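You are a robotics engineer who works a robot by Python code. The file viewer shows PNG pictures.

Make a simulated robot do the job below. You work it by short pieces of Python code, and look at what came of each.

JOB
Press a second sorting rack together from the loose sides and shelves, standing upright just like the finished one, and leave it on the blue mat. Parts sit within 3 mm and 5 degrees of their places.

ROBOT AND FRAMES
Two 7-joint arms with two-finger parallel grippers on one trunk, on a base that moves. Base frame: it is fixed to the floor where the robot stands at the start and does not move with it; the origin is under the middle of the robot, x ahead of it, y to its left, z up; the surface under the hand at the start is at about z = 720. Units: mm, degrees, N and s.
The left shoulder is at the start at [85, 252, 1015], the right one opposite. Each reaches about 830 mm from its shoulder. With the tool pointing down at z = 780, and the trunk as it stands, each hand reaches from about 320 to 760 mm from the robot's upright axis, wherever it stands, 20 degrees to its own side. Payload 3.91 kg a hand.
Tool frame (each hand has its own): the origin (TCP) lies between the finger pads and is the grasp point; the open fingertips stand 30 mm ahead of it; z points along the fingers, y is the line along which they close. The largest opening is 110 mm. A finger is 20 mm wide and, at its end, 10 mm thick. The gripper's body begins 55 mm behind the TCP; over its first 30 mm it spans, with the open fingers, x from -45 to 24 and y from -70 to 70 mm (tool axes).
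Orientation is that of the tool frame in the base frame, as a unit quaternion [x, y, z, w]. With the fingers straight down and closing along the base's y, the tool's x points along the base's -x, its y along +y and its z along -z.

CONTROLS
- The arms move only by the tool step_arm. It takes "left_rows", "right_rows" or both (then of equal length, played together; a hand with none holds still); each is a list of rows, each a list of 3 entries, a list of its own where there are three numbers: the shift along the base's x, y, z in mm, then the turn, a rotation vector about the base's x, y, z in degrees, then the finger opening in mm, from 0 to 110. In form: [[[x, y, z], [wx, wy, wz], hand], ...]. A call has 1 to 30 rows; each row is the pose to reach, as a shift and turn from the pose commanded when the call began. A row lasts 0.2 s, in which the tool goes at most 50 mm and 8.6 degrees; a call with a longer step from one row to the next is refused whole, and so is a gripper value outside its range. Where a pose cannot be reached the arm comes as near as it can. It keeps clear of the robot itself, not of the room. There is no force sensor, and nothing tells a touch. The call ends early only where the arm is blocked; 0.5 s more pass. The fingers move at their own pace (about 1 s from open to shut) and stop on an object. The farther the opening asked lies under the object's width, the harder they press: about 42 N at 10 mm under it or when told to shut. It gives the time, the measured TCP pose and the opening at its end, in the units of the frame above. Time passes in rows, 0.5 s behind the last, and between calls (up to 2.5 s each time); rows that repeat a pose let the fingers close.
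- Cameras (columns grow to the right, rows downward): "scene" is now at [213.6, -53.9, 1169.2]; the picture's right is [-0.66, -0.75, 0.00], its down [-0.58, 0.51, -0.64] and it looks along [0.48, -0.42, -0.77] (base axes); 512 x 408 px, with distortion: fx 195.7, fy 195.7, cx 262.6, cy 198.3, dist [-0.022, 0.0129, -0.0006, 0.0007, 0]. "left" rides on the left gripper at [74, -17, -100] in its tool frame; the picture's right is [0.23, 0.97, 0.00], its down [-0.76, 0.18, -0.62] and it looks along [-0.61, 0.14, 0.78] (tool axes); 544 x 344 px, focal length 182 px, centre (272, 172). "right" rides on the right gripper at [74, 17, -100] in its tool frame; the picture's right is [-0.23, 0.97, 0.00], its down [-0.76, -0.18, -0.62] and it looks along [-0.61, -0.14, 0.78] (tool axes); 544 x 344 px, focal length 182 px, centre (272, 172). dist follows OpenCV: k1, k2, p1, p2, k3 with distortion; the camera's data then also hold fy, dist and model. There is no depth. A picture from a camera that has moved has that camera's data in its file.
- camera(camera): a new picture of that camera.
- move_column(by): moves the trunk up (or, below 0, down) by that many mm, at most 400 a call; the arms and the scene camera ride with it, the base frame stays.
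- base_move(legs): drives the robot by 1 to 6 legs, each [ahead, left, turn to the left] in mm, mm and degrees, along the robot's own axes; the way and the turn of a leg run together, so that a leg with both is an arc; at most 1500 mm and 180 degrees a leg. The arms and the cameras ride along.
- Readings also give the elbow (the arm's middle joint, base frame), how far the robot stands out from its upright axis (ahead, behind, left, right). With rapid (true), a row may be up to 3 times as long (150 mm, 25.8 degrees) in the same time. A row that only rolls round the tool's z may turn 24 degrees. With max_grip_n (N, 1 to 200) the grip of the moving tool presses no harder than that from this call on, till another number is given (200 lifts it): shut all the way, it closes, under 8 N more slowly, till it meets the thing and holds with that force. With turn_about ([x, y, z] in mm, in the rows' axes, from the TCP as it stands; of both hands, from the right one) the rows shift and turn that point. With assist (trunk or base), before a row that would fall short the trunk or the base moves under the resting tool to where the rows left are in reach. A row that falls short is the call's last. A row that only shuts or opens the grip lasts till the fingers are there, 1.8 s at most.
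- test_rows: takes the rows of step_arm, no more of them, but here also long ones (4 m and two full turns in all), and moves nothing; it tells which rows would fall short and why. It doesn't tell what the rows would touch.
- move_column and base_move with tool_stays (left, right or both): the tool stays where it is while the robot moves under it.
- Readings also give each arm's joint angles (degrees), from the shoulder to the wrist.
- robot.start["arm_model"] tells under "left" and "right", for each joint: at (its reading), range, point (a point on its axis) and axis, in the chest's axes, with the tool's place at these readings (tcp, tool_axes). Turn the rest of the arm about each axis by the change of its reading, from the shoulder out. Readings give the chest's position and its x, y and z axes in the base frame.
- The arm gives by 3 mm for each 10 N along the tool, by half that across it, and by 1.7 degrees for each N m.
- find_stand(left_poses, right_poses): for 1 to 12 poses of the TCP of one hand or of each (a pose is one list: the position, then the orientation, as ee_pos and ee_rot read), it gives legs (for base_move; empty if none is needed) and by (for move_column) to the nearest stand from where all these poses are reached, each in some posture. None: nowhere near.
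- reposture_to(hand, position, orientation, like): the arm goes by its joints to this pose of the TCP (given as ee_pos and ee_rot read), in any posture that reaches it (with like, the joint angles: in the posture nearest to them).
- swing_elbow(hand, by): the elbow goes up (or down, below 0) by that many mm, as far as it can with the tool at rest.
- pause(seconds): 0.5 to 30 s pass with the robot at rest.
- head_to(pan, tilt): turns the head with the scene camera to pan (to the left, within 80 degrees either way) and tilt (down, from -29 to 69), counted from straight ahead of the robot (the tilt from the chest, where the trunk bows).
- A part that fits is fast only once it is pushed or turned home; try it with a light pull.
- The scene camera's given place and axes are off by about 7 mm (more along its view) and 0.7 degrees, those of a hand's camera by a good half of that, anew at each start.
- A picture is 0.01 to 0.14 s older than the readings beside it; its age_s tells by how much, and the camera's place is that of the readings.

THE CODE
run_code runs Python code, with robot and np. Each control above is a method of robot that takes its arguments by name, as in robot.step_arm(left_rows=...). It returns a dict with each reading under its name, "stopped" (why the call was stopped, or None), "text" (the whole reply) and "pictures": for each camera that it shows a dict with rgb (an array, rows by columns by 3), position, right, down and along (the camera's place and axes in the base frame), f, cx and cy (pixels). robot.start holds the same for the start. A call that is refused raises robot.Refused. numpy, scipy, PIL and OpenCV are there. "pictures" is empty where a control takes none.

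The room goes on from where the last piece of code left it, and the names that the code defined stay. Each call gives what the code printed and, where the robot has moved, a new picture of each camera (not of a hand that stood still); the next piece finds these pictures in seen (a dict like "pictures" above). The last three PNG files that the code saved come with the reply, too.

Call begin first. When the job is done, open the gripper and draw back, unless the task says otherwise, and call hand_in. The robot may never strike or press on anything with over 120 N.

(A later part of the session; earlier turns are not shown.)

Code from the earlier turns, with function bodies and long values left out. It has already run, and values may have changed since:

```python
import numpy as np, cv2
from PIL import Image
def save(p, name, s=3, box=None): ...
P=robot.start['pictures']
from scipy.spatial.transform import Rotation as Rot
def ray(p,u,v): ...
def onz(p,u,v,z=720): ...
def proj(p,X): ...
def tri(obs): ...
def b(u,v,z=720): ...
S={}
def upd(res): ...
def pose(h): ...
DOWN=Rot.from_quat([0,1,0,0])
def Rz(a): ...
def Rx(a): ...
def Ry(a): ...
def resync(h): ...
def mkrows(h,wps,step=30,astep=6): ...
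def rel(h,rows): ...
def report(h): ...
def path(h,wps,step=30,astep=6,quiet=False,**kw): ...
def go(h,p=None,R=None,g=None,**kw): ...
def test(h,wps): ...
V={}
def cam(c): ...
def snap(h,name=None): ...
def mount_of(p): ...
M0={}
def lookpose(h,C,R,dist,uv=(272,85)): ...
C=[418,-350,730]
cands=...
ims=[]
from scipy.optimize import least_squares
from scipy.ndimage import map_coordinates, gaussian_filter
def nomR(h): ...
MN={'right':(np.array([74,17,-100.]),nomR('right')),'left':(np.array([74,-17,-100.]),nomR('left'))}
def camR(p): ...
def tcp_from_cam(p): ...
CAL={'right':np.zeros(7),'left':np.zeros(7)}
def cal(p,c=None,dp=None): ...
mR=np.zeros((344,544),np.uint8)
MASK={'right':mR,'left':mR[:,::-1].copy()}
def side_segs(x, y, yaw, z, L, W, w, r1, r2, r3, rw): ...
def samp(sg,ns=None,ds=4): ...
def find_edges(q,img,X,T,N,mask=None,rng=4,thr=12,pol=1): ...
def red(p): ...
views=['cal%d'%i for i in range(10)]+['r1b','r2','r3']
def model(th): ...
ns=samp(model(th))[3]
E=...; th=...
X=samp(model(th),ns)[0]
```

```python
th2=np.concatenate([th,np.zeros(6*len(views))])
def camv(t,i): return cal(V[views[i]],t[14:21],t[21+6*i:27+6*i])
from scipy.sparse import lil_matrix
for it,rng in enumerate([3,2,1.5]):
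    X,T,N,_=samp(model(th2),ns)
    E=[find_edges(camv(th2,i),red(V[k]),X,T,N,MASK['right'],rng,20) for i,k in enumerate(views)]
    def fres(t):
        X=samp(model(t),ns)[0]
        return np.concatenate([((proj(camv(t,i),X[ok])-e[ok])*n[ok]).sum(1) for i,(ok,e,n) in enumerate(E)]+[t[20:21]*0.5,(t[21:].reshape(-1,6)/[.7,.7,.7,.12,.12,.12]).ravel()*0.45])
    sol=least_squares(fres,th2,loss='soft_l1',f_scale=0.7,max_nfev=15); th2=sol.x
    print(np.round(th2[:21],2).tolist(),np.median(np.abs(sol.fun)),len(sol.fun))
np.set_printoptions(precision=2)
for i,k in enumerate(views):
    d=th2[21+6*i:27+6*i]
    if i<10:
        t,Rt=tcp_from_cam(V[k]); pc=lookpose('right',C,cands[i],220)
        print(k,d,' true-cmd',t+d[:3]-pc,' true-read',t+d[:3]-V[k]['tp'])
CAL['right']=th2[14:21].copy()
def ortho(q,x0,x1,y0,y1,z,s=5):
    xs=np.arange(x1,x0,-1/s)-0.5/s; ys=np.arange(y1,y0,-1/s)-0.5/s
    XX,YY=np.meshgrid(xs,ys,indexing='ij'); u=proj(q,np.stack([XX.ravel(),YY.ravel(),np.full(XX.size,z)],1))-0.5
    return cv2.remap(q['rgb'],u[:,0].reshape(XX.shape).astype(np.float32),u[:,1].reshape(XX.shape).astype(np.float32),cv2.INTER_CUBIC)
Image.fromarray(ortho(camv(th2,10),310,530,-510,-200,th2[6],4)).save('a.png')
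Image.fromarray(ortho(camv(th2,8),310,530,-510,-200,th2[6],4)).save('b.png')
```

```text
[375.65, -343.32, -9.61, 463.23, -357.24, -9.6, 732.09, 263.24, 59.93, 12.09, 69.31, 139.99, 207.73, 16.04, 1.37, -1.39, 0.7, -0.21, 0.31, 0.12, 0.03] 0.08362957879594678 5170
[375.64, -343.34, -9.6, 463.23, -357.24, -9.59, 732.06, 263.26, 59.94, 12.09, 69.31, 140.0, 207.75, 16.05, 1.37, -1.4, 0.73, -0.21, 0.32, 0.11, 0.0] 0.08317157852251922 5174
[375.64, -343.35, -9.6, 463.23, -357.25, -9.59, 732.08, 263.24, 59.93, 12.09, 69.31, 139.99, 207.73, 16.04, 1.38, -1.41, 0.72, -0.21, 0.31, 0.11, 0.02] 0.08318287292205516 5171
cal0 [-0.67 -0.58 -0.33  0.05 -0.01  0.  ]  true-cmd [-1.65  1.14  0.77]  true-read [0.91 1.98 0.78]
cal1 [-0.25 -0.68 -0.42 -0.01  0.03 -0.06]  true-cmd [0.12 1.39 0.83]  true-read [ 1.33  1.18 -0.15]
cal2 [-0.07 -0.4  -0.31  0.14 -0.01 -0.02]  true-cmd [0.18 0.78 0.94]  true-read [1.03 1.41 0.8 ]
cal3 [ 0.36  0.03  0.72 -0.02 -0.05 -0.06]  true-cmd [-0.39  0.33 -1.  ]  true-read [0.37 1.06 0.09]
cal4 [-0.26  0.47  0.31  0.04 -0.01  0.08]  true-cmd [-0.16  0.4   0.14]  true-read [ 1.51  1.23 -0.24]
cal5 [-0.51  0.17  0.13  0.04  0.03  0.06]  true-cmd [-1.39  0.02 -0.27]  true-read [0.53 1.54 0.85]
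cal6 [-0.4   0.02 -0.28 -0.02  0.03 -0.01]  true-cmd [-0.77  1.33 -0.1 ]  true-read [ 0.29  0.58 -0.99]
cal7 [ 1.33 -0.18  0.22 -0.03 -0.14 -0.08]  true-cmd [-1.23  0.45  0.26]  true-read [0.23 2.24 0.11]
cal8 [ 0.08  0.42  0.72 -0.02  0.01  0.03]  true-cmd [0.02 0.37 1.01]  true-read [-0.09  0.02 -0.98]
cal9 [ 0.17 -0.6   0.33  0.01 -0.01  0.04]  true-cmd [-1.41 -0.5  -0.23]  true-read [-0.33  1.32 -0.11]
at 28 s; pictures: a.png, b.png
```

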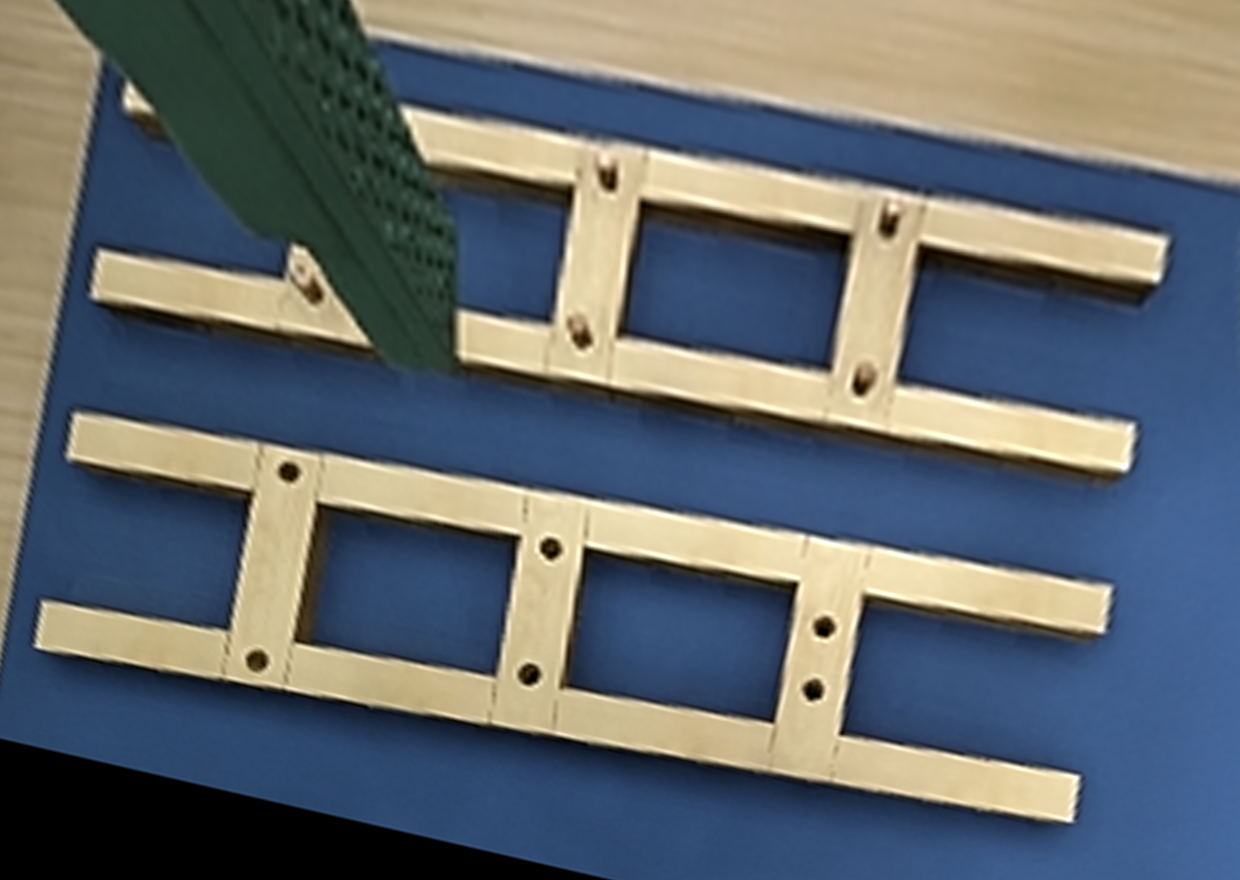

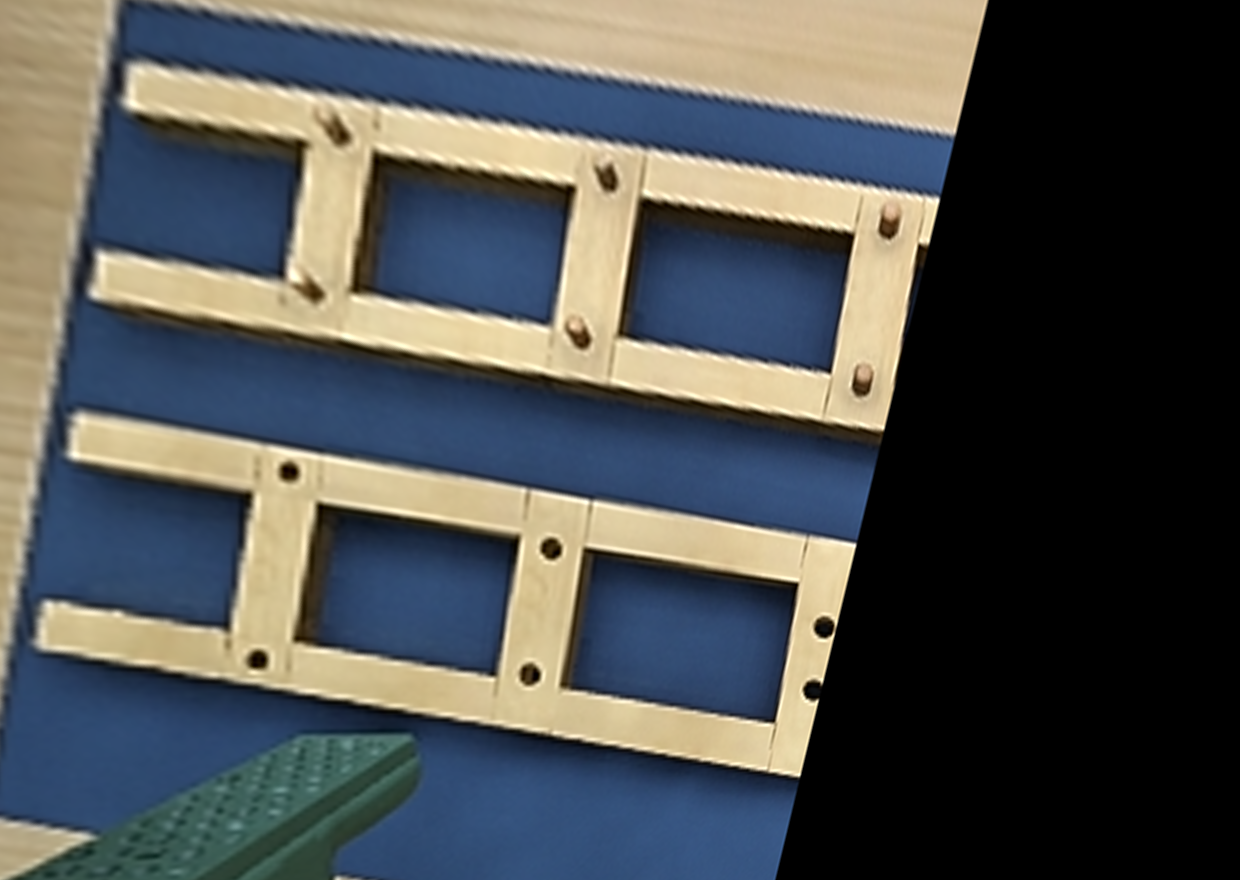

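```python
shots=[('y1',[380,-610,730],DOWN,190),('y2',[385,-610,730],Rz(90)*DOWN,190),('y3',[430,-610,730],Rz(135)*Ry(-15)*DOWN,190),('g1',[588,-612,730],Rz(60)*DOWN,190),('g2',[588,-612,730],Ry(-15)*DOWN,190)]
for n,c,R,d in shots:
    p=lookpose('right',c,R,d); print(n,p); test('right',[(p,R)])
s=cal(V['r3']); print('table back edge',onz(s,60+70/3,695/3),onz(s,60+1400/3,640/3))
print('sill',tri([(P['scene'],300,45),(cal(dict(P['right'],hand='right')),30,300)]))
```

```text
y1 [ 411.66 -617.79  814.59]
every row is in reach
y2 [ 392.79 -578.34  814.59]
every row is in reach
y3 [ 429.36 -598.34  819.9 ]
every row is in reach
g1 [ 610.58 -588.47  814.59]
every row is in reach
g2 [ 596.69 -619.79  819.9 ]
every row is in reach
table back edge [ 660.45 -746.28  720.  ] [795.66  55.32 720.  ]
sill (array([-170.61,  403.34, 1306.47]), [array([-0.4,  5.5]), array([-3.3,  4.3])])
at 28 s; pictures: scene
```

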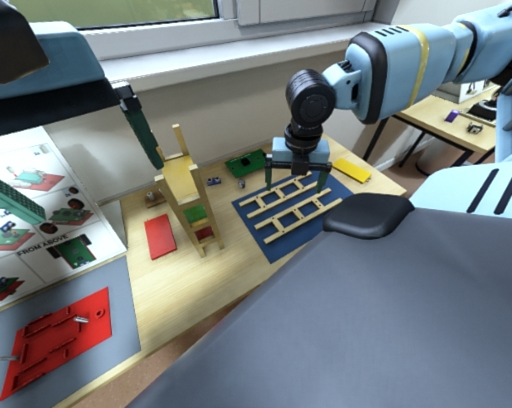

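```python
nW=np.array([0.986,-0.167,0])
def ray2(p,u,v):
    d=ray(p,u,v); return np.array([p['position']@nW,p['position'][2]]),np.array([d@nW,d[2]])
for p,uvs in((P['scene'],[(150,73),(300,47),(150,88),(300,59)]),(P['right'],[(40,294),(520,293)]),(P['left'],[(20,262),(60,270)])):
    for u,v in uvs:
        o,d=ray2(p,u,v); print(o,d,[ (n_,round(o[1]+d[1]*(n_-o[0])/d[0])) for n_ in(650,700,750,780)])
print('wall',np.array([660,-746,0])@nW)
ims=[]
for n,c,R,d in shots[:3][::-1]:
    res=go('right',lookpose('right',c,R,d),R); upd(robot.pause(seconds=0.5)); q=snap('right',n)
save(V['y1'],'a.png',4,(120,0,420,210));save(V['y2'],'b.png',4,(100,0,460,210));save(V['y3'],'c.png',4,(120,0,460,210))
```

```text
[ 219.61 1169.2 ] [ 0.96 -0.27] [(650, 1048), (700, 1034), (750, 1020), (780, 1012)]
[ 219.61 1169.2 ] [ 0.74 -0.21] [(650, 1046), (700, 1032), (750, 1018), (780, 1009)]
[ 219.61 1169.2 ] [ 0.95 -0.32] [(650, 1026), (700, 1009), (750, 992), (780, 982)]
[ 219.61 1169.2 ] [ 0.73 -0.25] [(650, 1022), (700, 1005), (750, 988), (780, 978)]
[ 379.14 1124.7 ] [ 0.61 -0.21] [(650, 1033), (700, 1016), (750, 999), (780, 988)]
[ 379.14 1124.7 ] [ 0.67 -0.2 ] [(650, 1044), (700, 1029), (750, 1014), (780, 1005)]
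[ 359.46 1145.2 ] [ 0.82 -0.27] [(650, 1051), (700, 1035), (750, 1019), (780, 1009)]
[ 359.46 1145.2 ] [ 0.87 -0.28] [(650, 1053), (700, 1037), (750, 1021), (780, 1012)]
wall 775.342
right pos [ 429.7 -598.8  819.7] err [ 0.34 -0.46 -0.2 ] roterr [0.12 0.25 0.06] grip 110.1 J [  -9.  103.   30.   77.  112.  -90. -142.] elb [ 167. -572. 1060.]
right pos [ 390.7 -580.4  814.1] err [-2.09 -2.06 -0.49] roterr [0.32 0.   0.  ] grip 110.1 J [ -1.  81.  42. 102.  84. -96. -84.] elb [  86. -586.  974.]
right pos [ 411.7 -619.5  815.6] err [ 0.04 -1.71  1.01] roterr [ 0.23 -0.11 -0.34] grip 110.1 J [  2.  86.  35.  91.  87. -92.  -0.] elb [ 102. -581.  998.]
at 37 s; pictures: scene, right, a.png, b.png, c.png
```

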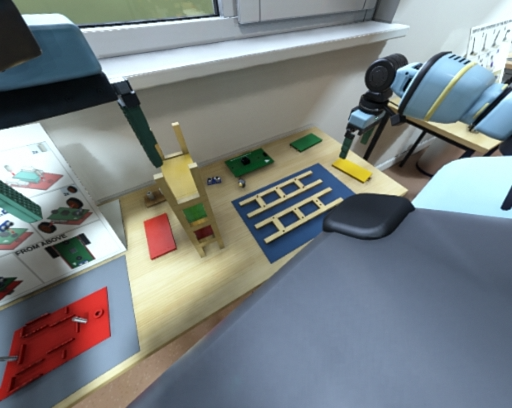

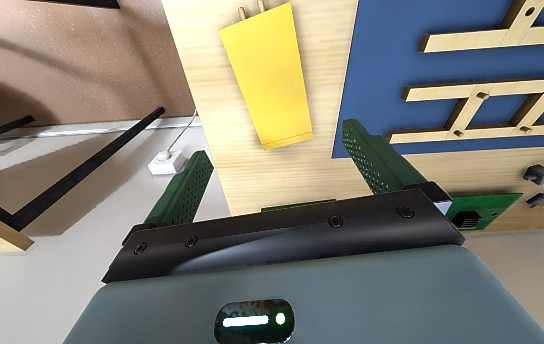

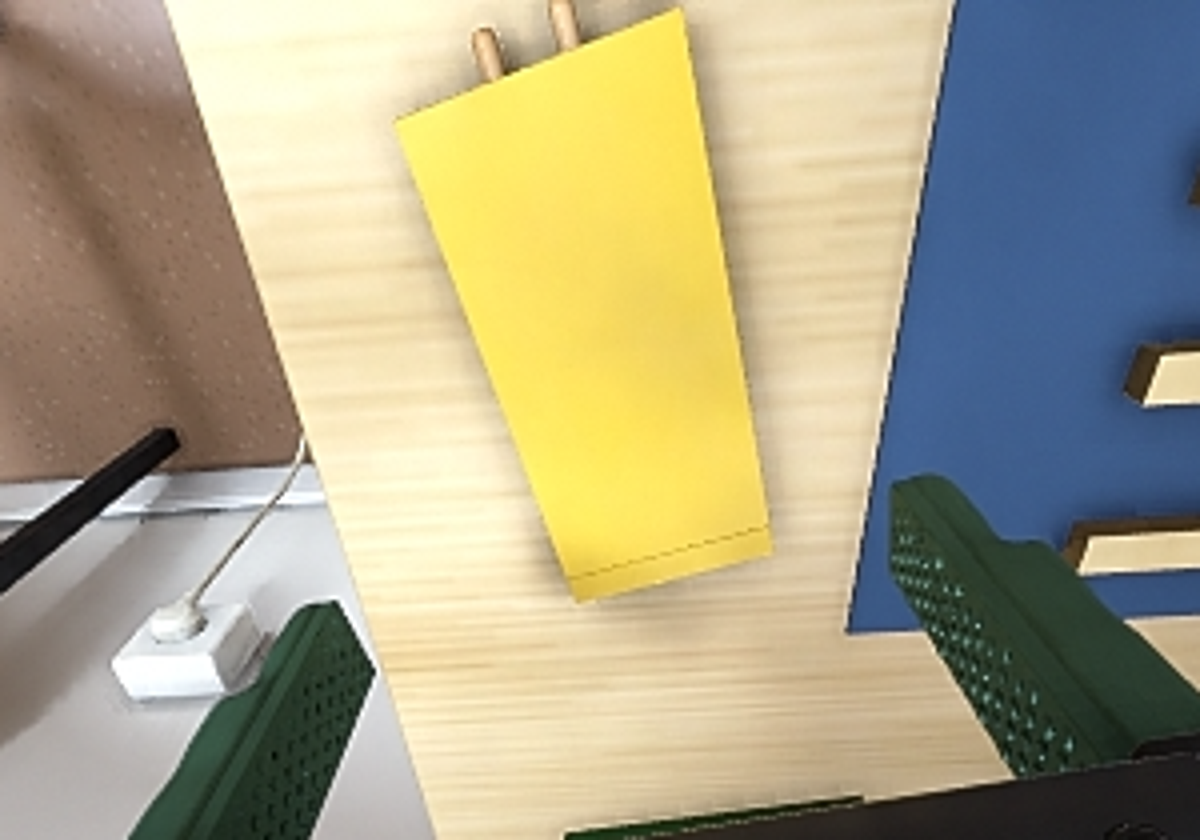

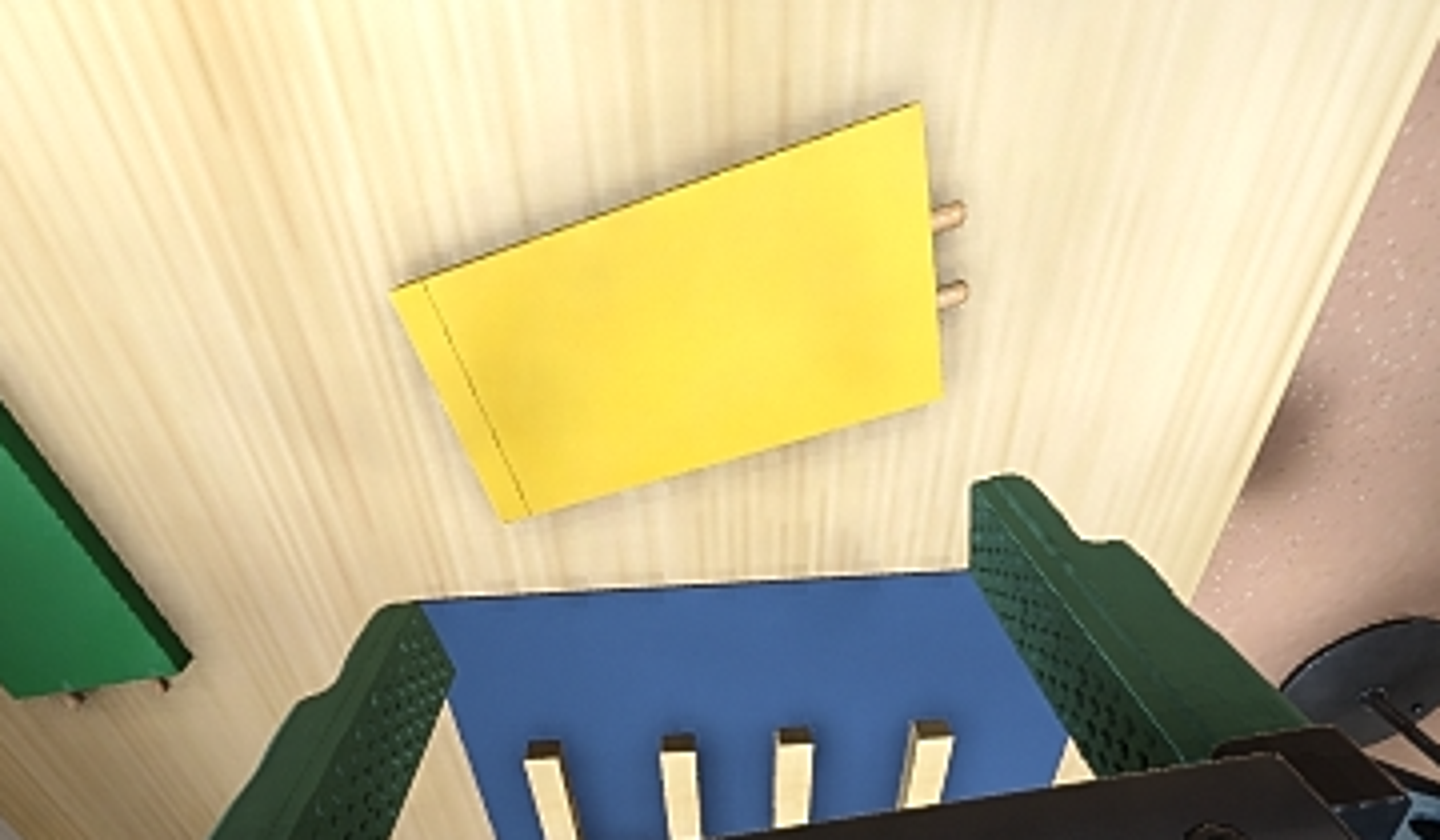

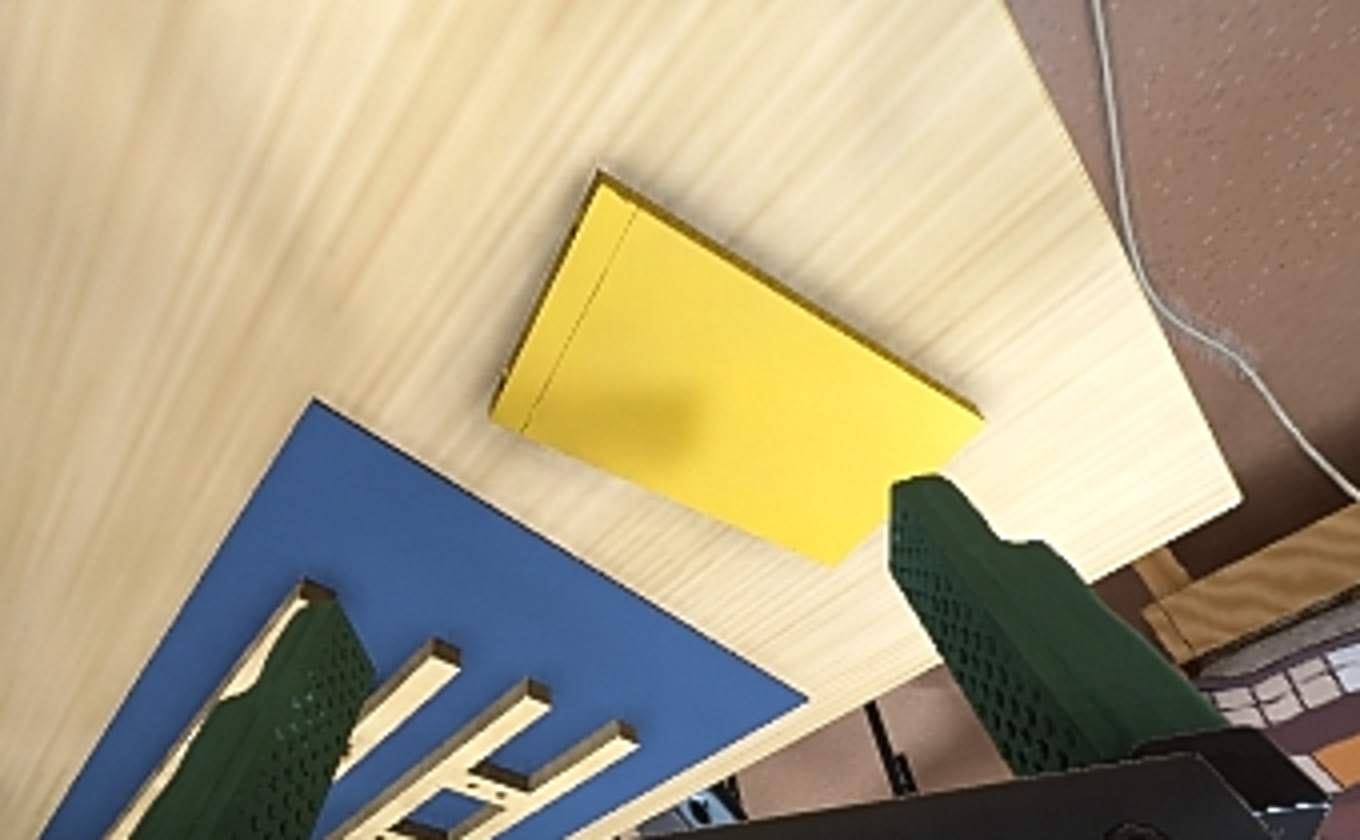

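```python
def find_edges_rgb(q,rgb,X,T,mask=None,rng=4,thr=15):
    u=proj(q,X); t=proj(q,X+T*0.5)-u; t/=np.linalg.norm(t,axis=1)[:,None]+1e-9
    n=np.stack([-t[:,1],t[:,0]],1); H,W=rgb.shape[:2]
    ok=(u[:,0]>3)&(u[:,0]<W-3)&(u[:,1]>3)&(u[:,1]<H-3)&((X-q['position'])@q['along']>20)
    if mask is not None: ok&=mask[np.clip(u[:,1].astype(int),0,H-1),np.clip(u[:,0].astype(int),0,W-1)]==0
    s=np.arange(-rng-0.75,rng+0.76,0.25); g=0
    for c in range(3):
        img=gaussian_filter(rgb[...,c].astype(float),0.5); pr=0
        for k in(-1,0,1):
            pts=u[:,None,:]+s[None,:,None]*n[:,None,:]+k*t[:,None,:]*0.8-0.5
            pr=pr+map_coordinates(img,[pts[...,1],pts[...,0]],order=3,mode='nearest')/3
        g=g+(pr[:,:-4]-pr[:,4:])**2
    g=np.sqrt(g); sc=s[2:-2]
    j=np.argmax(g[:,1:-1],1)+1; i=np.arange(len(j)); g0,g1,g2=g[i,j-1],g[i,j],g[i,j+1]
    den=g0-2*g1+g2; ok&=(g1>thr)&(g1>=g0)&(g1>=g2)
    off=sc[j]+0.25*np.where(den<0,0.5*(g0-g2)/np.minimum(den,-1e-6),0)
    return ok,u+off[:,None]*n,n
def box_pts(q,c,R,dims,n=14,minpx=2.5,margin=0.06):
    # unit-box sample points (in -0.5..0.5) on well visible edges
    dims=np.array(dims,float); cl=R.inv().apply(q['position']-c); U=[];T=[]
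    vis=lambda ax,s: s*cl[ax]>dims[ax]/2
    for ax in range(3):
        a1,a2=[k for k in range(3) if k!=ax]
        for s1 in(-1,1):
            for s2 in(-1,1):
                if not(vis(a1,s1) or vis(a2,s2)): continue
                m=max(3,int(n*min(1,dims[ax]/60)))
                u=np.zeros((m,3)); mg=max(margin,2.5/dims[ax]); u[:,ax]=np.linspace(-.5+mg,.5-mg,m); u[:,a1]=s1/2; u[:,a2]=s2/2
                t=np.zeros(3); t[ax]=1
                p0=proj(q,c+R.apply(u*dims)); tt=proj(q,c+R.apply(u*dims+t*.5))-p0; tt/=np.linalg.norm(tt,axis=1)[:,None]+1e-9
                keep=np.ones(m,bool)
                for (fa,fs,oa) in((a1,s1,a2),(a2,s2,a1)):
                    if vis(fa,fs):
                        u2=u.copy(); u2[:,oa]*=-1; d=proj(q,c+R.apply(u2*dims))-p0
                        keep&=np.abs(d[:,0]*tt[:,1]-d[:,1]*tt[:,0])>minpx
                U.append(u[keep]); T.append(np.tile(t,(keep.sum(),1)))
    return np.vstack(U),np.vstack(T)
def draw_box(im,q,c,R,dims,s,off=(0,0),col=(255,0,255)):
    cs=np.array([[i,j,k] for i in(-.5,.5) for j in(-.5,.5) for k in(-.5,.5)])
    u=(proj(q,c+R.apply(cs*dims))-off)*s
    for i in range(8):
        for j in range(i+1,8):
            if np.abs(cs[i]-cs[j]).sum()==1: cv2.line(im,tuple((u[i]*16-8).astype(int).tolist()),tuple((u[j]*16-8).astype(int).tolist()),col,1,cv2.LINE_AA,4)
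def big(p,s=4,box=None):
    im=Image.fromarray(p['rgb']); 
    if box: im=im.crop(box)
    return np.array(im.resize((int(im.width*s),int(im.height*s)),Image.BICUBIC))
def fit_flat(names,x0,free_dims=False,rngs=(6,4,2.5,1.5),zb=720.):
    # x0: x,y,yaw(of the peg direction),L,W,t
    x=np.concatenate([np.array(x0,float),[zb],np.zeros(6*len(names))])
    def bx(x): return np.array([x[0],x[1],x[6]+x[5]/2]),Rz(x[2]),x[3:6]
    qq=lambda x,i: cal(V[names[i]],None,x[7+6*i:13+6*i])
    for rng in rngs:
        c,R,d=bx(x); E=[]
        for i,k in enumerate(names):
            q=qq(x,i); U,T=box_pts(q,c,R,d); ok,e,n=find_edges_rgb(q,q['rgb'],c+R.apply(U*d),R.apply(T),MASK[V[k]['hand']],rng); E.append((U[ok],e[ok],n[ok]))
        def f(x):
            c,R,d=bx(x)
            return np.concatenate([((proj(qq(x,i),c+R.apply(U*d))-e)*n).sum(1) for i,(U,e,n) in enumerate(E)]+[(x[3:6]-x0[3:6])*(0.02 if free_dims else 20),[(x[6]-zb)*.3],(x[7:].reshape(-1,6)/[.7,.7,.7,.12,.12,.12]).ravel()*0.3])
        sol=least_squares(f,x,loss='soft_l1',f_scale=0.5,max_nfev=20); x=sol.x
    print('fit',x[:7],'med',np.median(np.abs(sol.fun)).round(2),[len(e[0]) for e in E])
    return x[:7]
Yl=fit_flat(['y1','y2','y3'],np.array([386,-609,183,119,58,10]),True)
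for k,s_,o,pts in(('y1',4,(120,0),[(484,30),(494,78),(568,48)]),('y2',4,(100,0),[(965,210),(933,221),(968,290),(938,298)])):
    for u,v in pts:
        X=onz(cal(V[k]),o[0]+u/s_,o[1]+v/s_,Yl[6]+Yl[5]/2); print(k,Rz(Yl[2]).inv().apply(X-[Yl[0],Yl[1],0]))
go('right',[470,-560,850],Ry(-40)*DOWN)
q=snap('right','sill1'); save(q,'a.png',2)
```

```text
fit [ 387.17 -610.39  183.45  119.55   59.76    8.59  719.93] med 0.08 [56, 46, 28]
y1 [ 67.69   7.07 724.22]
y1 [ 60.5    7.92 724.22]
y1 [ 60.55  -7.7  724.22]
y2 [ 68.39   8.14 724.22]
y2 [ 61.49   8.05 724.22]
y2 [ 68.23  -8.09 724.22]
y2 [ 61.41  -7.81 724.22]
right pos [ 471.2 -561.9  853.3] err [ 1.2 -1.9  3.3] roterr [ 0.19 -0.13 -0.18] grip 110.1 J [  8.  67.  42. 112.  70. -69.   7.] elb [  55. -568.  905.]
at 39 s; pictures: scene, right, a.png
```

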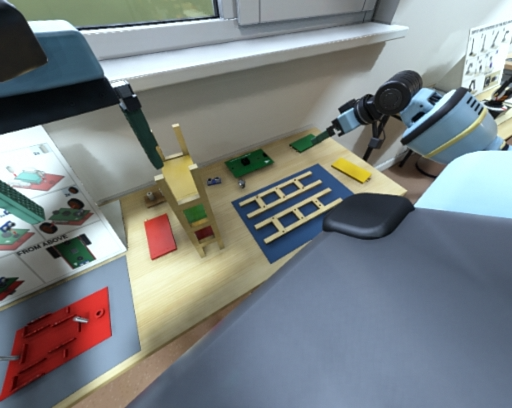

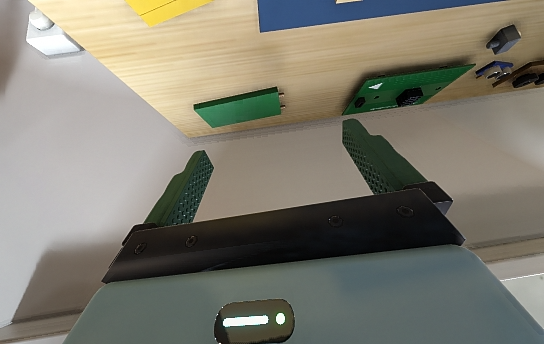

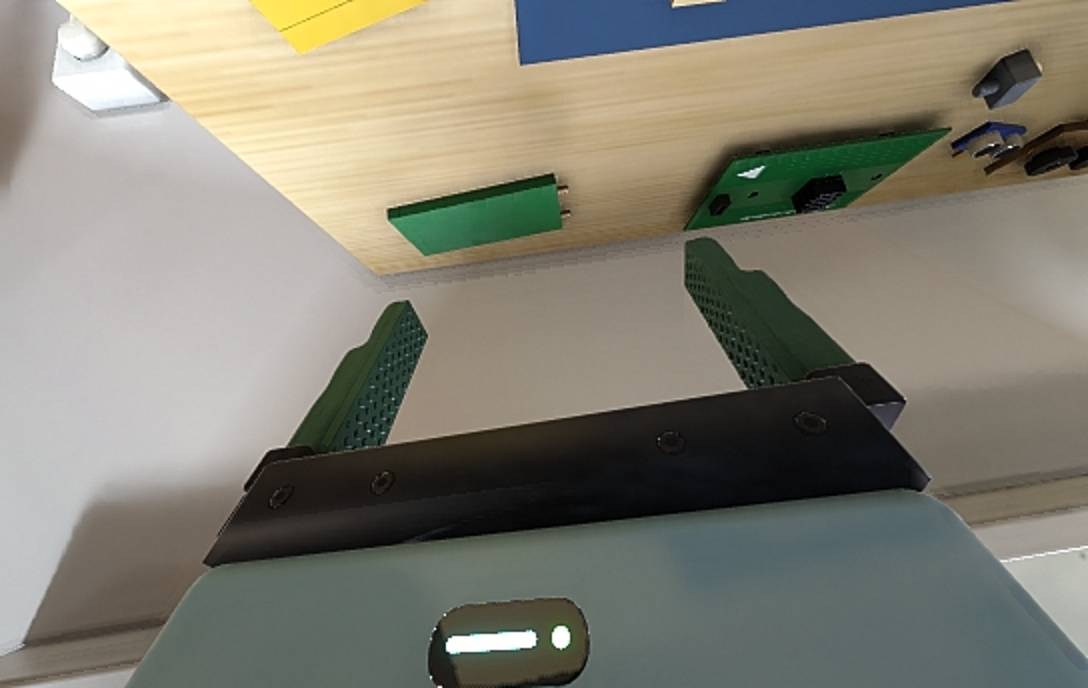

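```python
q=cal(V['sill1'])
def isect(a,b):
    t=np.linalg.solve(np.stack([a[1],-b[1]],1),b[0]-a[0]); return a[0]+t[0]*a[1]
for uv in((530,241),(530,260),(530,277)):
    print(uv,[isect(ray2(q,*uv),ray2(P['scene'],*w)) for w in((300,47),(300,59))])
Gr=fit_flat(['sill1','r3'],np.array([588,-612,87,120,60,9.]))
im=big(V['sill1'],4,(150,60,350,160)); draw_box(im,q,np.array([Gr[0],Gr[1],724.5]),Rz(Gr[2]),Gr[3:6],4,(150,60)); Image.fromarray(im).save('a.png')
upd(robot.head_to(pan=-10,tilt=50)); s1=cam('scene'); save(s1,'b.png',2.5)
upd(robot.head_to(pan=-75,tilt=45)); s2=cam('scene'); save(s2,'c.png',2.5)
upd(robot.head_to(pan=-35,tilt=45))
```

```text
(530, 241) [array([ 788.29, 1006.61]), array([742.61, 990.32])]
(530, 260) [array([ 746.55, 1018.55]), array([ 708.86, 1001.86])]
(530, 277) [array([ 717.74, 1026.78]), array([ 685.19, 1009.96])]
fit [ 593.47 -614.32   87.1   120.     60.      8.99  719.36] med 0.1 [74, 76]
at 43 s; pictures: scene, a.png, b.png, c.png
```

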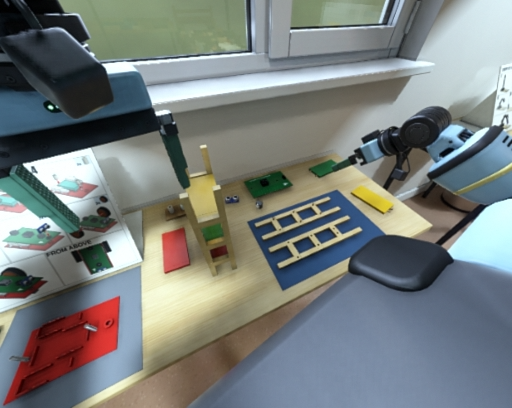

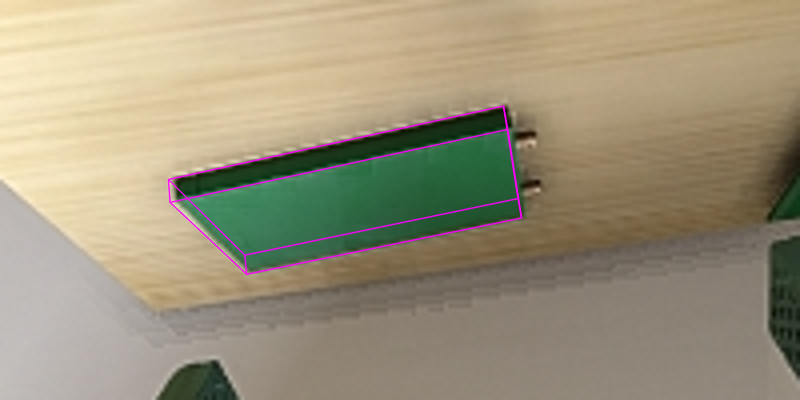

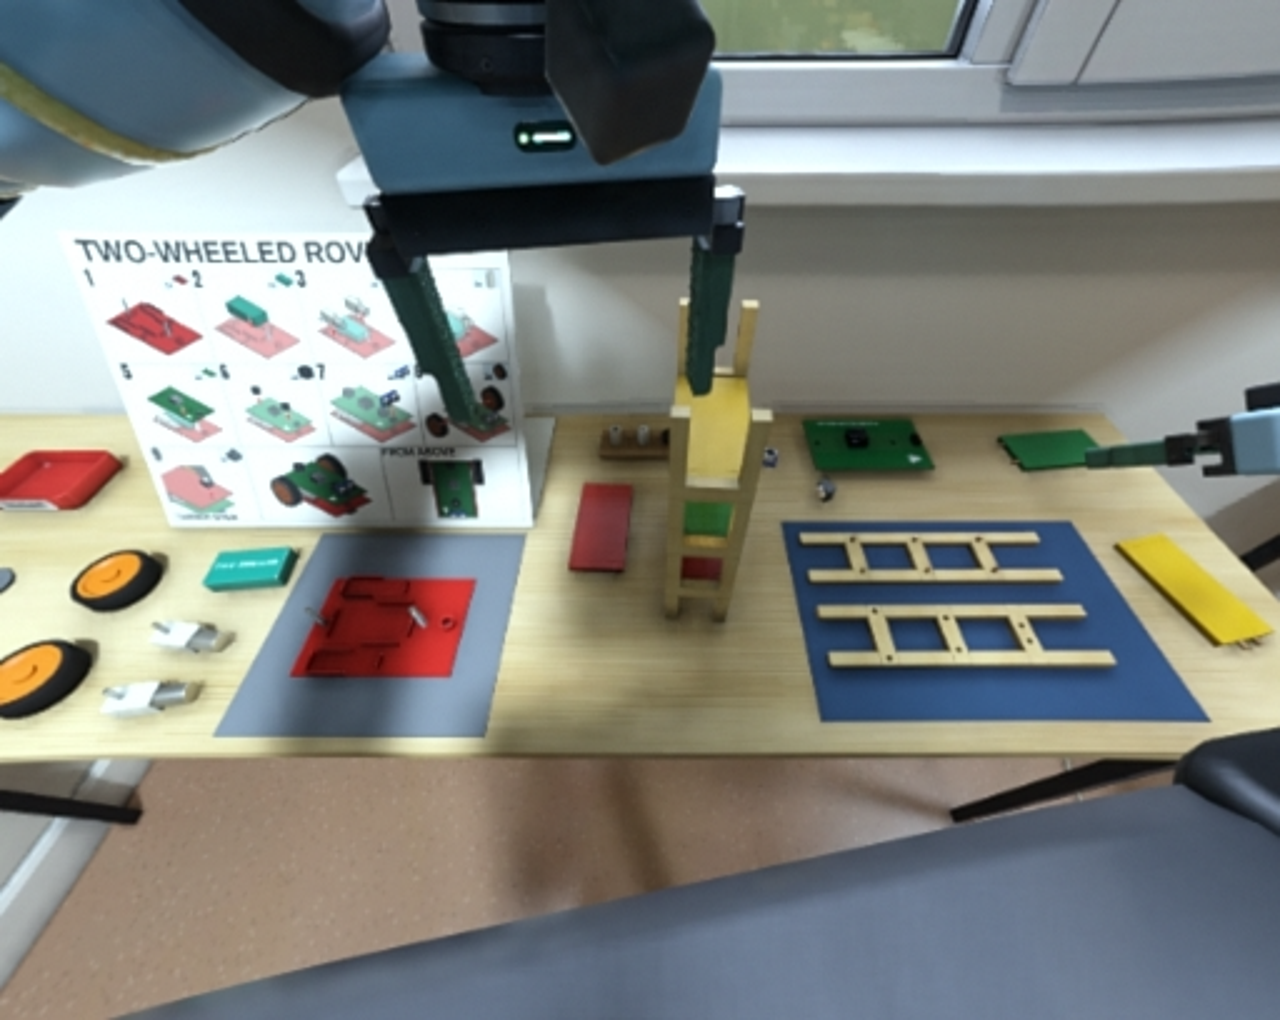

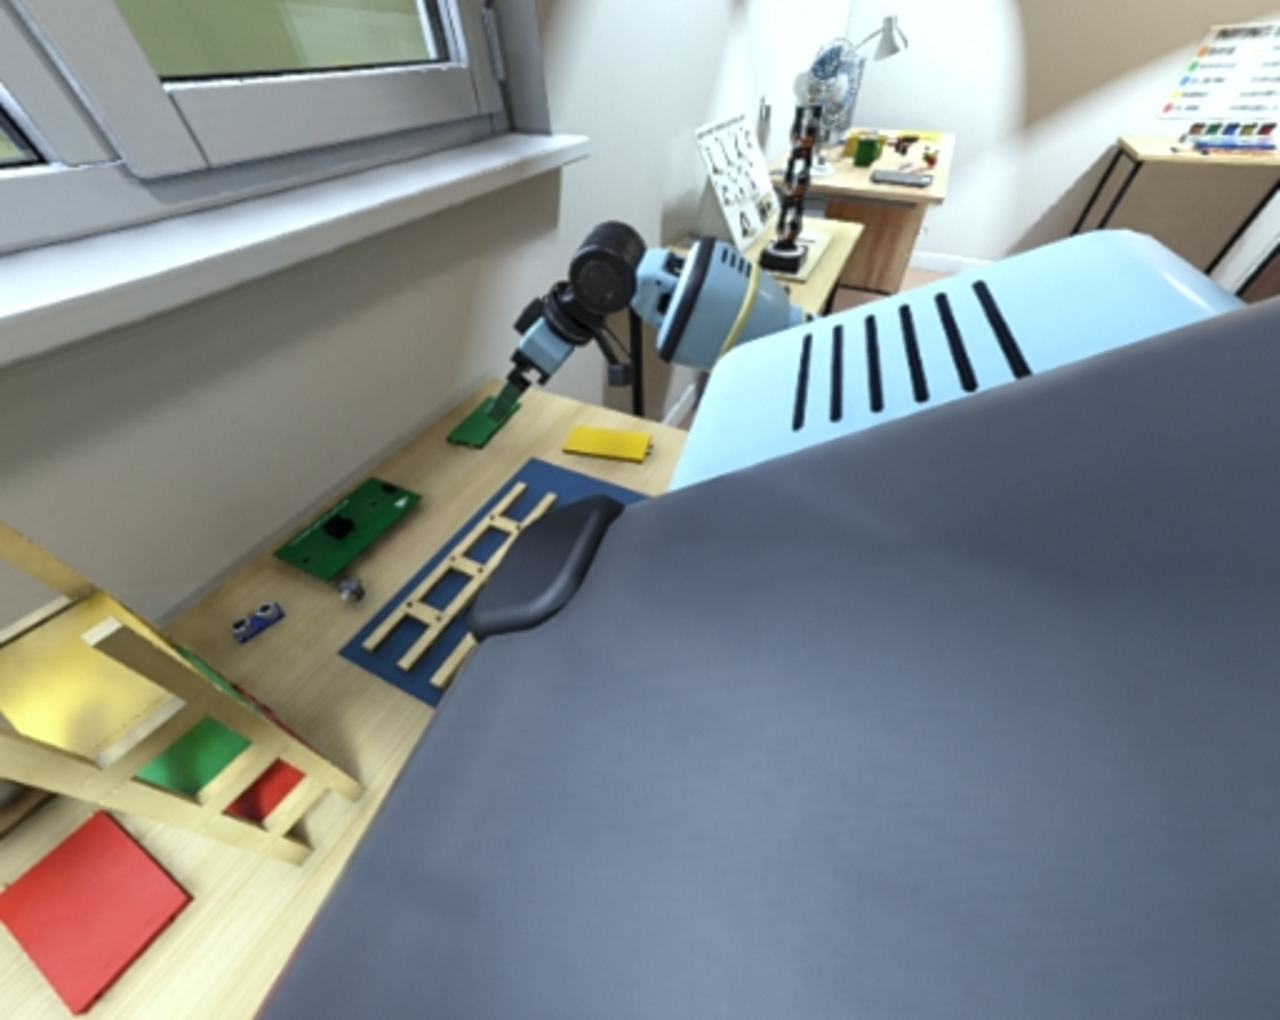

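```python
Apose=th2[0:3].copy(); Bpose=th2[3:6].copy(); ZT=732.0
SD=dict(L=263.2,W=60.,w=12.,r=[69.3,140.0,207.7],rw=16.)
def rungpos(P_,i,z=ZT): return np.array([P_[0],P_[1],z])+Rz(P_[2]).apply([0,SD['r'][i]-SD['L']/2,0])
for i in range(3): print(rungpos(Apose,i))
def ins_R(t,yaw=None): return Rz((Apose[2] if yaw is None else yaw)+90)*Ry(-(90-t))*DOWN
for t in(25,35,45):
    R=ins_R(t)
    for i in(0,2):
        p=rungpos(Apose,i)+[0,0,70]-26*R.apply([0,0,1]); print(t,i,p); test('right',[(p+[0,0,60],R),(p,R)])
def pick_R(yaw,t): return Rz(yaw+180)*Ry(t)*DOWN
for nm,s in(('Y',Yl),('G',Gr)):
    for t in(25,35):
        R=pick_R(s[2],t); p=np.array([s[0],s[1],727])-30*R.apply([0,0,1]); print(nm,t,p,R.apply([0,0,1]),R.apply([1,0,0]))
        test('right',[(p+[0,0,80],R),(p,R)])
```

```text
[ 365.25 -404.78  732.  ]
[ 377.04 -335.07  732.  ]
[ 388.33 -268.31  732.  ]
25 0 [ 361.32 -428.01  812.99]
every row is in reach
25 2 [ 384.4  -291.55  812.99]
every row is in reach
35 0 [ 361.7  -425.78  816.91]
every row is in reach
35 2 [ 384.78 -289.31  816.91]
every row is in reach
45 0 [ 362.18 -422.9   820.38]
every row is in reach
45 2 [ 385.27 -286.44  820.38]
every row is in reach
Y 25 [ 399.83 -609.63  754.19] [-0.42 -0.03 -0.91] [-0.9  -0.05  0.42]
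every row is in reach
Y 35 [ 404.35 -609.36  751.57] [-0.57 -0.03 -0.82] [-0.82 -0.05  0.57]
every row is in reach
G 25 [ 592.83 -626.98  754.19] [ 0.02  0.42 -0.91] [0.05 0.91 0.42]
right hand would fall short: row 1, 2 (row 1: the arm is stretched; short by 19.0 mm and 13.0 degrees; no clear posture reaches the last pose from here; it does with the base 71.0 mm ahead and -71.0 to the left; it does with the tool turned by [-22.0, -18.0, -9.0] degrees about the base axes; with assist the robot looks for a place from which the rows are in reach)
G 35 [ 592.6  -631.5   751.57] [ 0.03  0.57 -0.82] [0.04 0.82 0.57]
right hand would fall short: row 1, 2 (row 1: the arm is stretched; short by 30.0 mm and 22.0 degrees; no clear posture reaches the last pose from here; it does with the base 71.0 mm ahead and -71.0 to the left and the trunk moved by -150.0; with assist the robot looks for a place from which the rows are in reach)
at 43 s; pictures: scene
```

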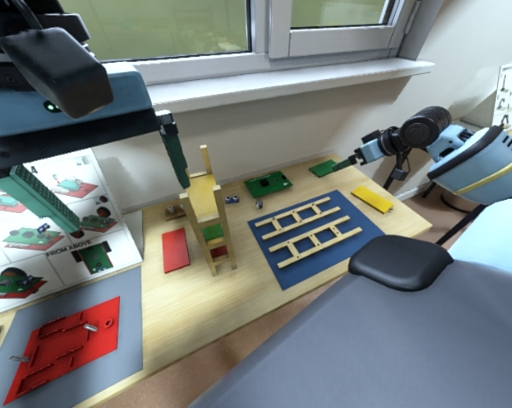

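```python
for nm,(u,v,z) in dict(posterBR=(532,527,720),posterback=(555,420,720),legL=(672,617,720),legR=(720,622,720),topNL=(680,412,983),topNR=(762,415,983),topFL=(685,302,983),topFR=(750,303,983),redNL=(570,568,729),redNR=(626,570,729),redFL=(586,484,729),redFR=(633,485,729),edge1=(300,755,720),edge2=(1100,752,720),mat1=(820,720,720),legfoot=(955,818,0),legfootL=(135,818,0)).items():
    print(nm,onz(s1,u/2.5,v/2.5,z))
print('postertop',[onz(s1,508/2.5,238/2.5,z) for z in(950,980,1000)])
for p,R in(([470,40,900],Rz(-12)*DOWN),([450,40,880],Rz(-12)*Ry(-20)*DOWN),([480,60,880],Rz(-60)*DOWN),([500,20,880],Rz(-12)*Ry(-10)*DOWN)):
    test('left',[([431,40,1044],DOWN),(p,R)])
```

```text
posterBR [584.14  68.23 720.  ]
posterback [764.59  34.62 720.  ]
legL [447.38 -67.76 720.  ]
legR [ 433.85 -113.47  720.  ]
topNL [448.24 -66.18 983.  ]
topNR [ 437.41 -112.54  983.  ]
topFL [571.3  -95.66 983.  ]
topFR [ 561.49 -143.38  983.  ]
redNL [516.19  27.92 729.  ]
redNR [503.64 -29.65 729.  ]
redFL [630.84   1.65 729.  ]
redFR [619.44 -53.81 729.  ]
edge1 [377.69 263.61 720.  ]
edge2 [ 264.09 -397.14  720.  ]
mat1 [ 329.3  -175.81  720.  ]
legfoot [ 257.59 -631.06    0.  ]
legfootL [547.1  998.88   0.  ]
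postertop [array([795.85,  47.33, 950.  ]), array([719.12,  38.93, 980.  ]), array([ 667.96,   33.33, 1000.  ])]
every row is in reach
every row is in reach
every row is in reach
every row is in reach
at 43 s; pictures: scene
```

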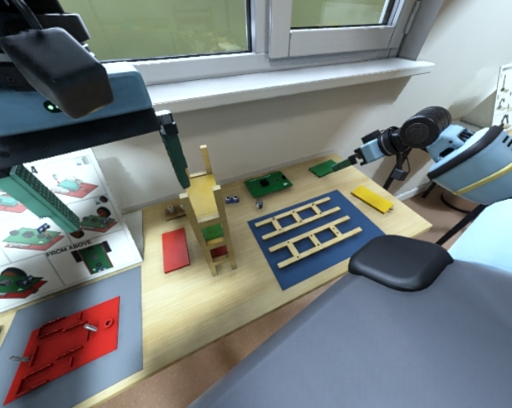

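```python
go('right',[420,-520,900],Rz(45)*DOWN)
path('left',[([431,55,1044],DOWN),([460,60,900],Rz(-12)*DOWN)])
upd(robot.pause(seconds=0.5)); snap('left','l1')
go('left',[470,70,830],Rz(-12)*DOWN); upd(robot.pause(seconds=0.5)); snap('left','l2')
save(V['l1'],'a.png',3,(0,0,480,230)); save(V['l2'],'b.png',3,(0,0,480,230))
```

```text
right pos [ 420.  -520.8  901.1] err [ 0.  -0.8  1.1] roterr [-0.    0.    0.18] grip 110.1 J [   6.   93.   40.  106.   96. -100.  -28.] elb [ 123. -584. 1034.]
left pos [460.2  59.8 898.5] err [ 0.2 -0.2 -1.5] roterr [-0.14 -0.22  0.18] grip 110.0 J [134.  24. -88. 107. 100. -93.  72.] elb [ 396.  361. 1065.]
left pos [471.5  71.  828.6] err [ 1.5  1.  -1.4] roterr [0.   0.   0.18] grip 110.0 J [128.  26. -93. 108.  92. -87.  70.] elb [ 396.  369. 1030.]
at 50 s; pictures: scene, right, left, a.png, b.png
```

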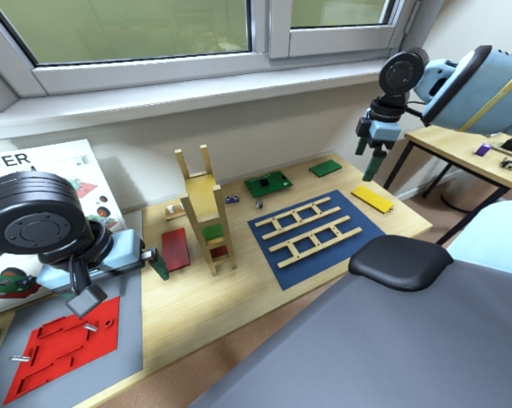

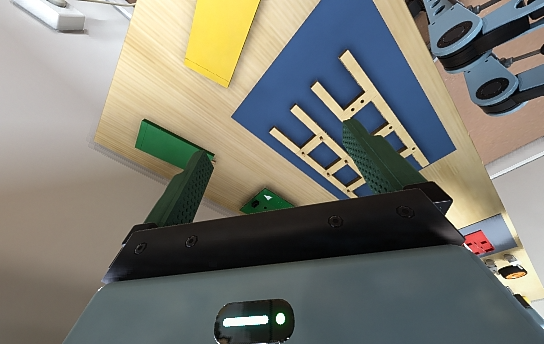

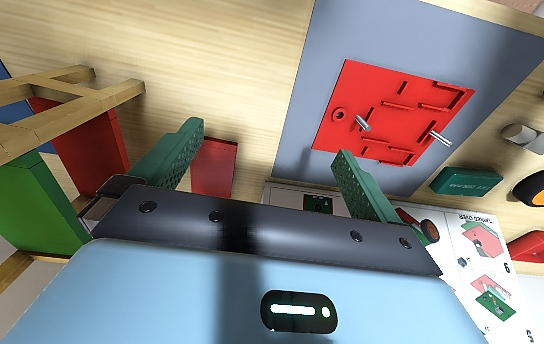

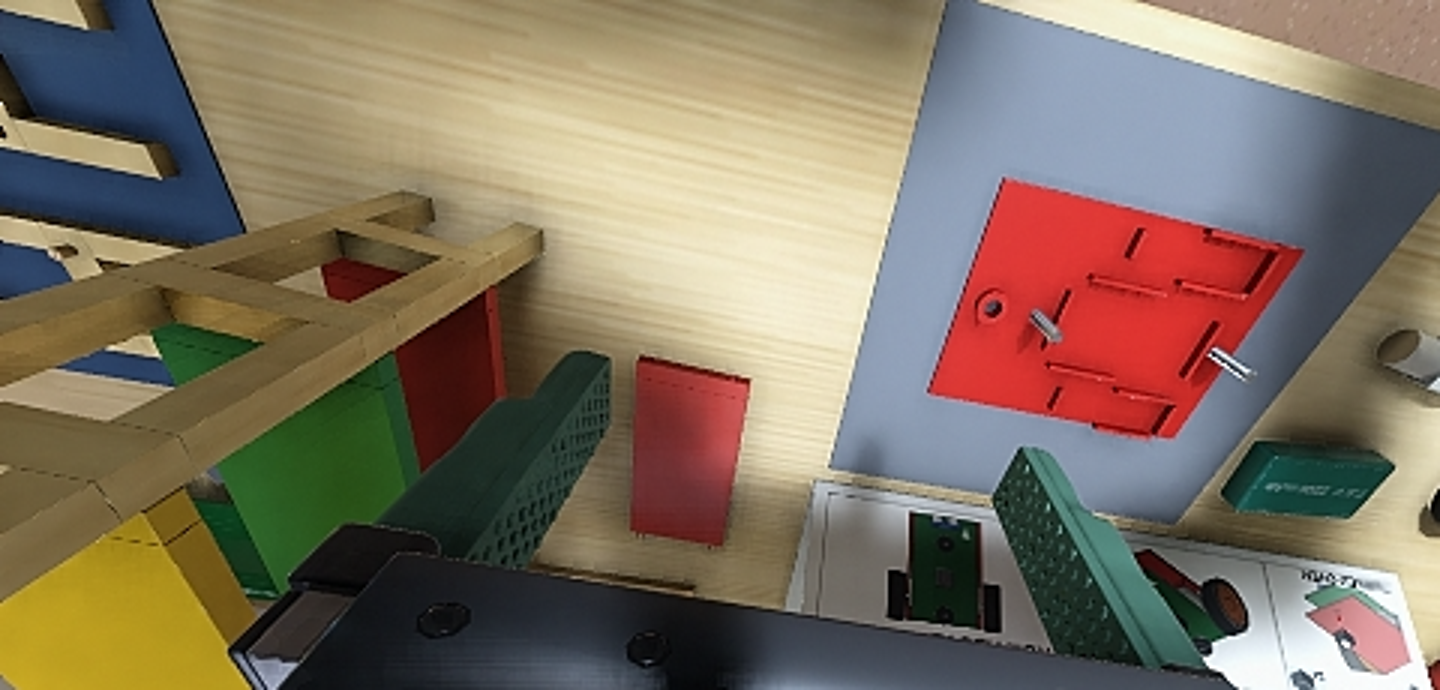

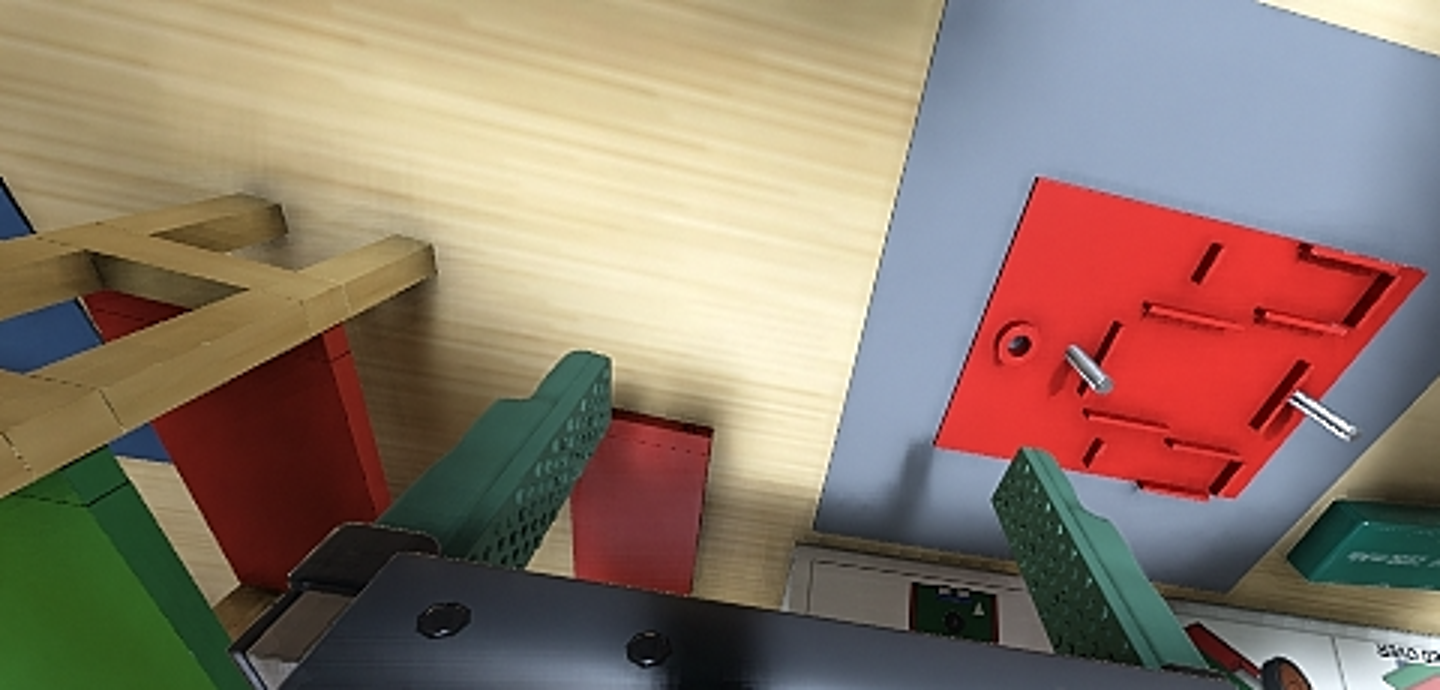

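```python
go('left',[500,50,850],Rz(-12)*Ry(-8)*DOWN); upd(robot.pause(seconds=0.5)); snap('left','l3')
go('left',[510,70,860],Rz(-70)*DOWN); upd(robot.pause(seconds=0.5)); snap('left','l4')
a_=big(V['cal0'],4,(90,105,480,265)); b_=big(dict(rgb=V['l1']['rgb'][:,::-1].copy()),4,(90,105,480,265))
Image.fromarray(np.vstack([a_,b_])).save('a.png')
save(V['l4'],'b.png',3,(0,0,480,230))
```

```text
left pos [499.   47.8 851.7] err [-1.  -2.2  1.7] roterr [-0.1  -0.29 -0.2 ] grip 110.0 J [130.  23. -92. 105.  87. -86.  70.] elb [ 402.  354. 1040.]
left pos [511.5  70.5 859.4] err [ 1.5  0.5 -0.6] roterr [-0.25  0.04 -0.21] grip 110.0 J [130.  24. -90.  98.  95. -91.   4.] elb [ 400.  361. 1043.]
at 54 s; pictures: scene, left, a.png, b.png
```

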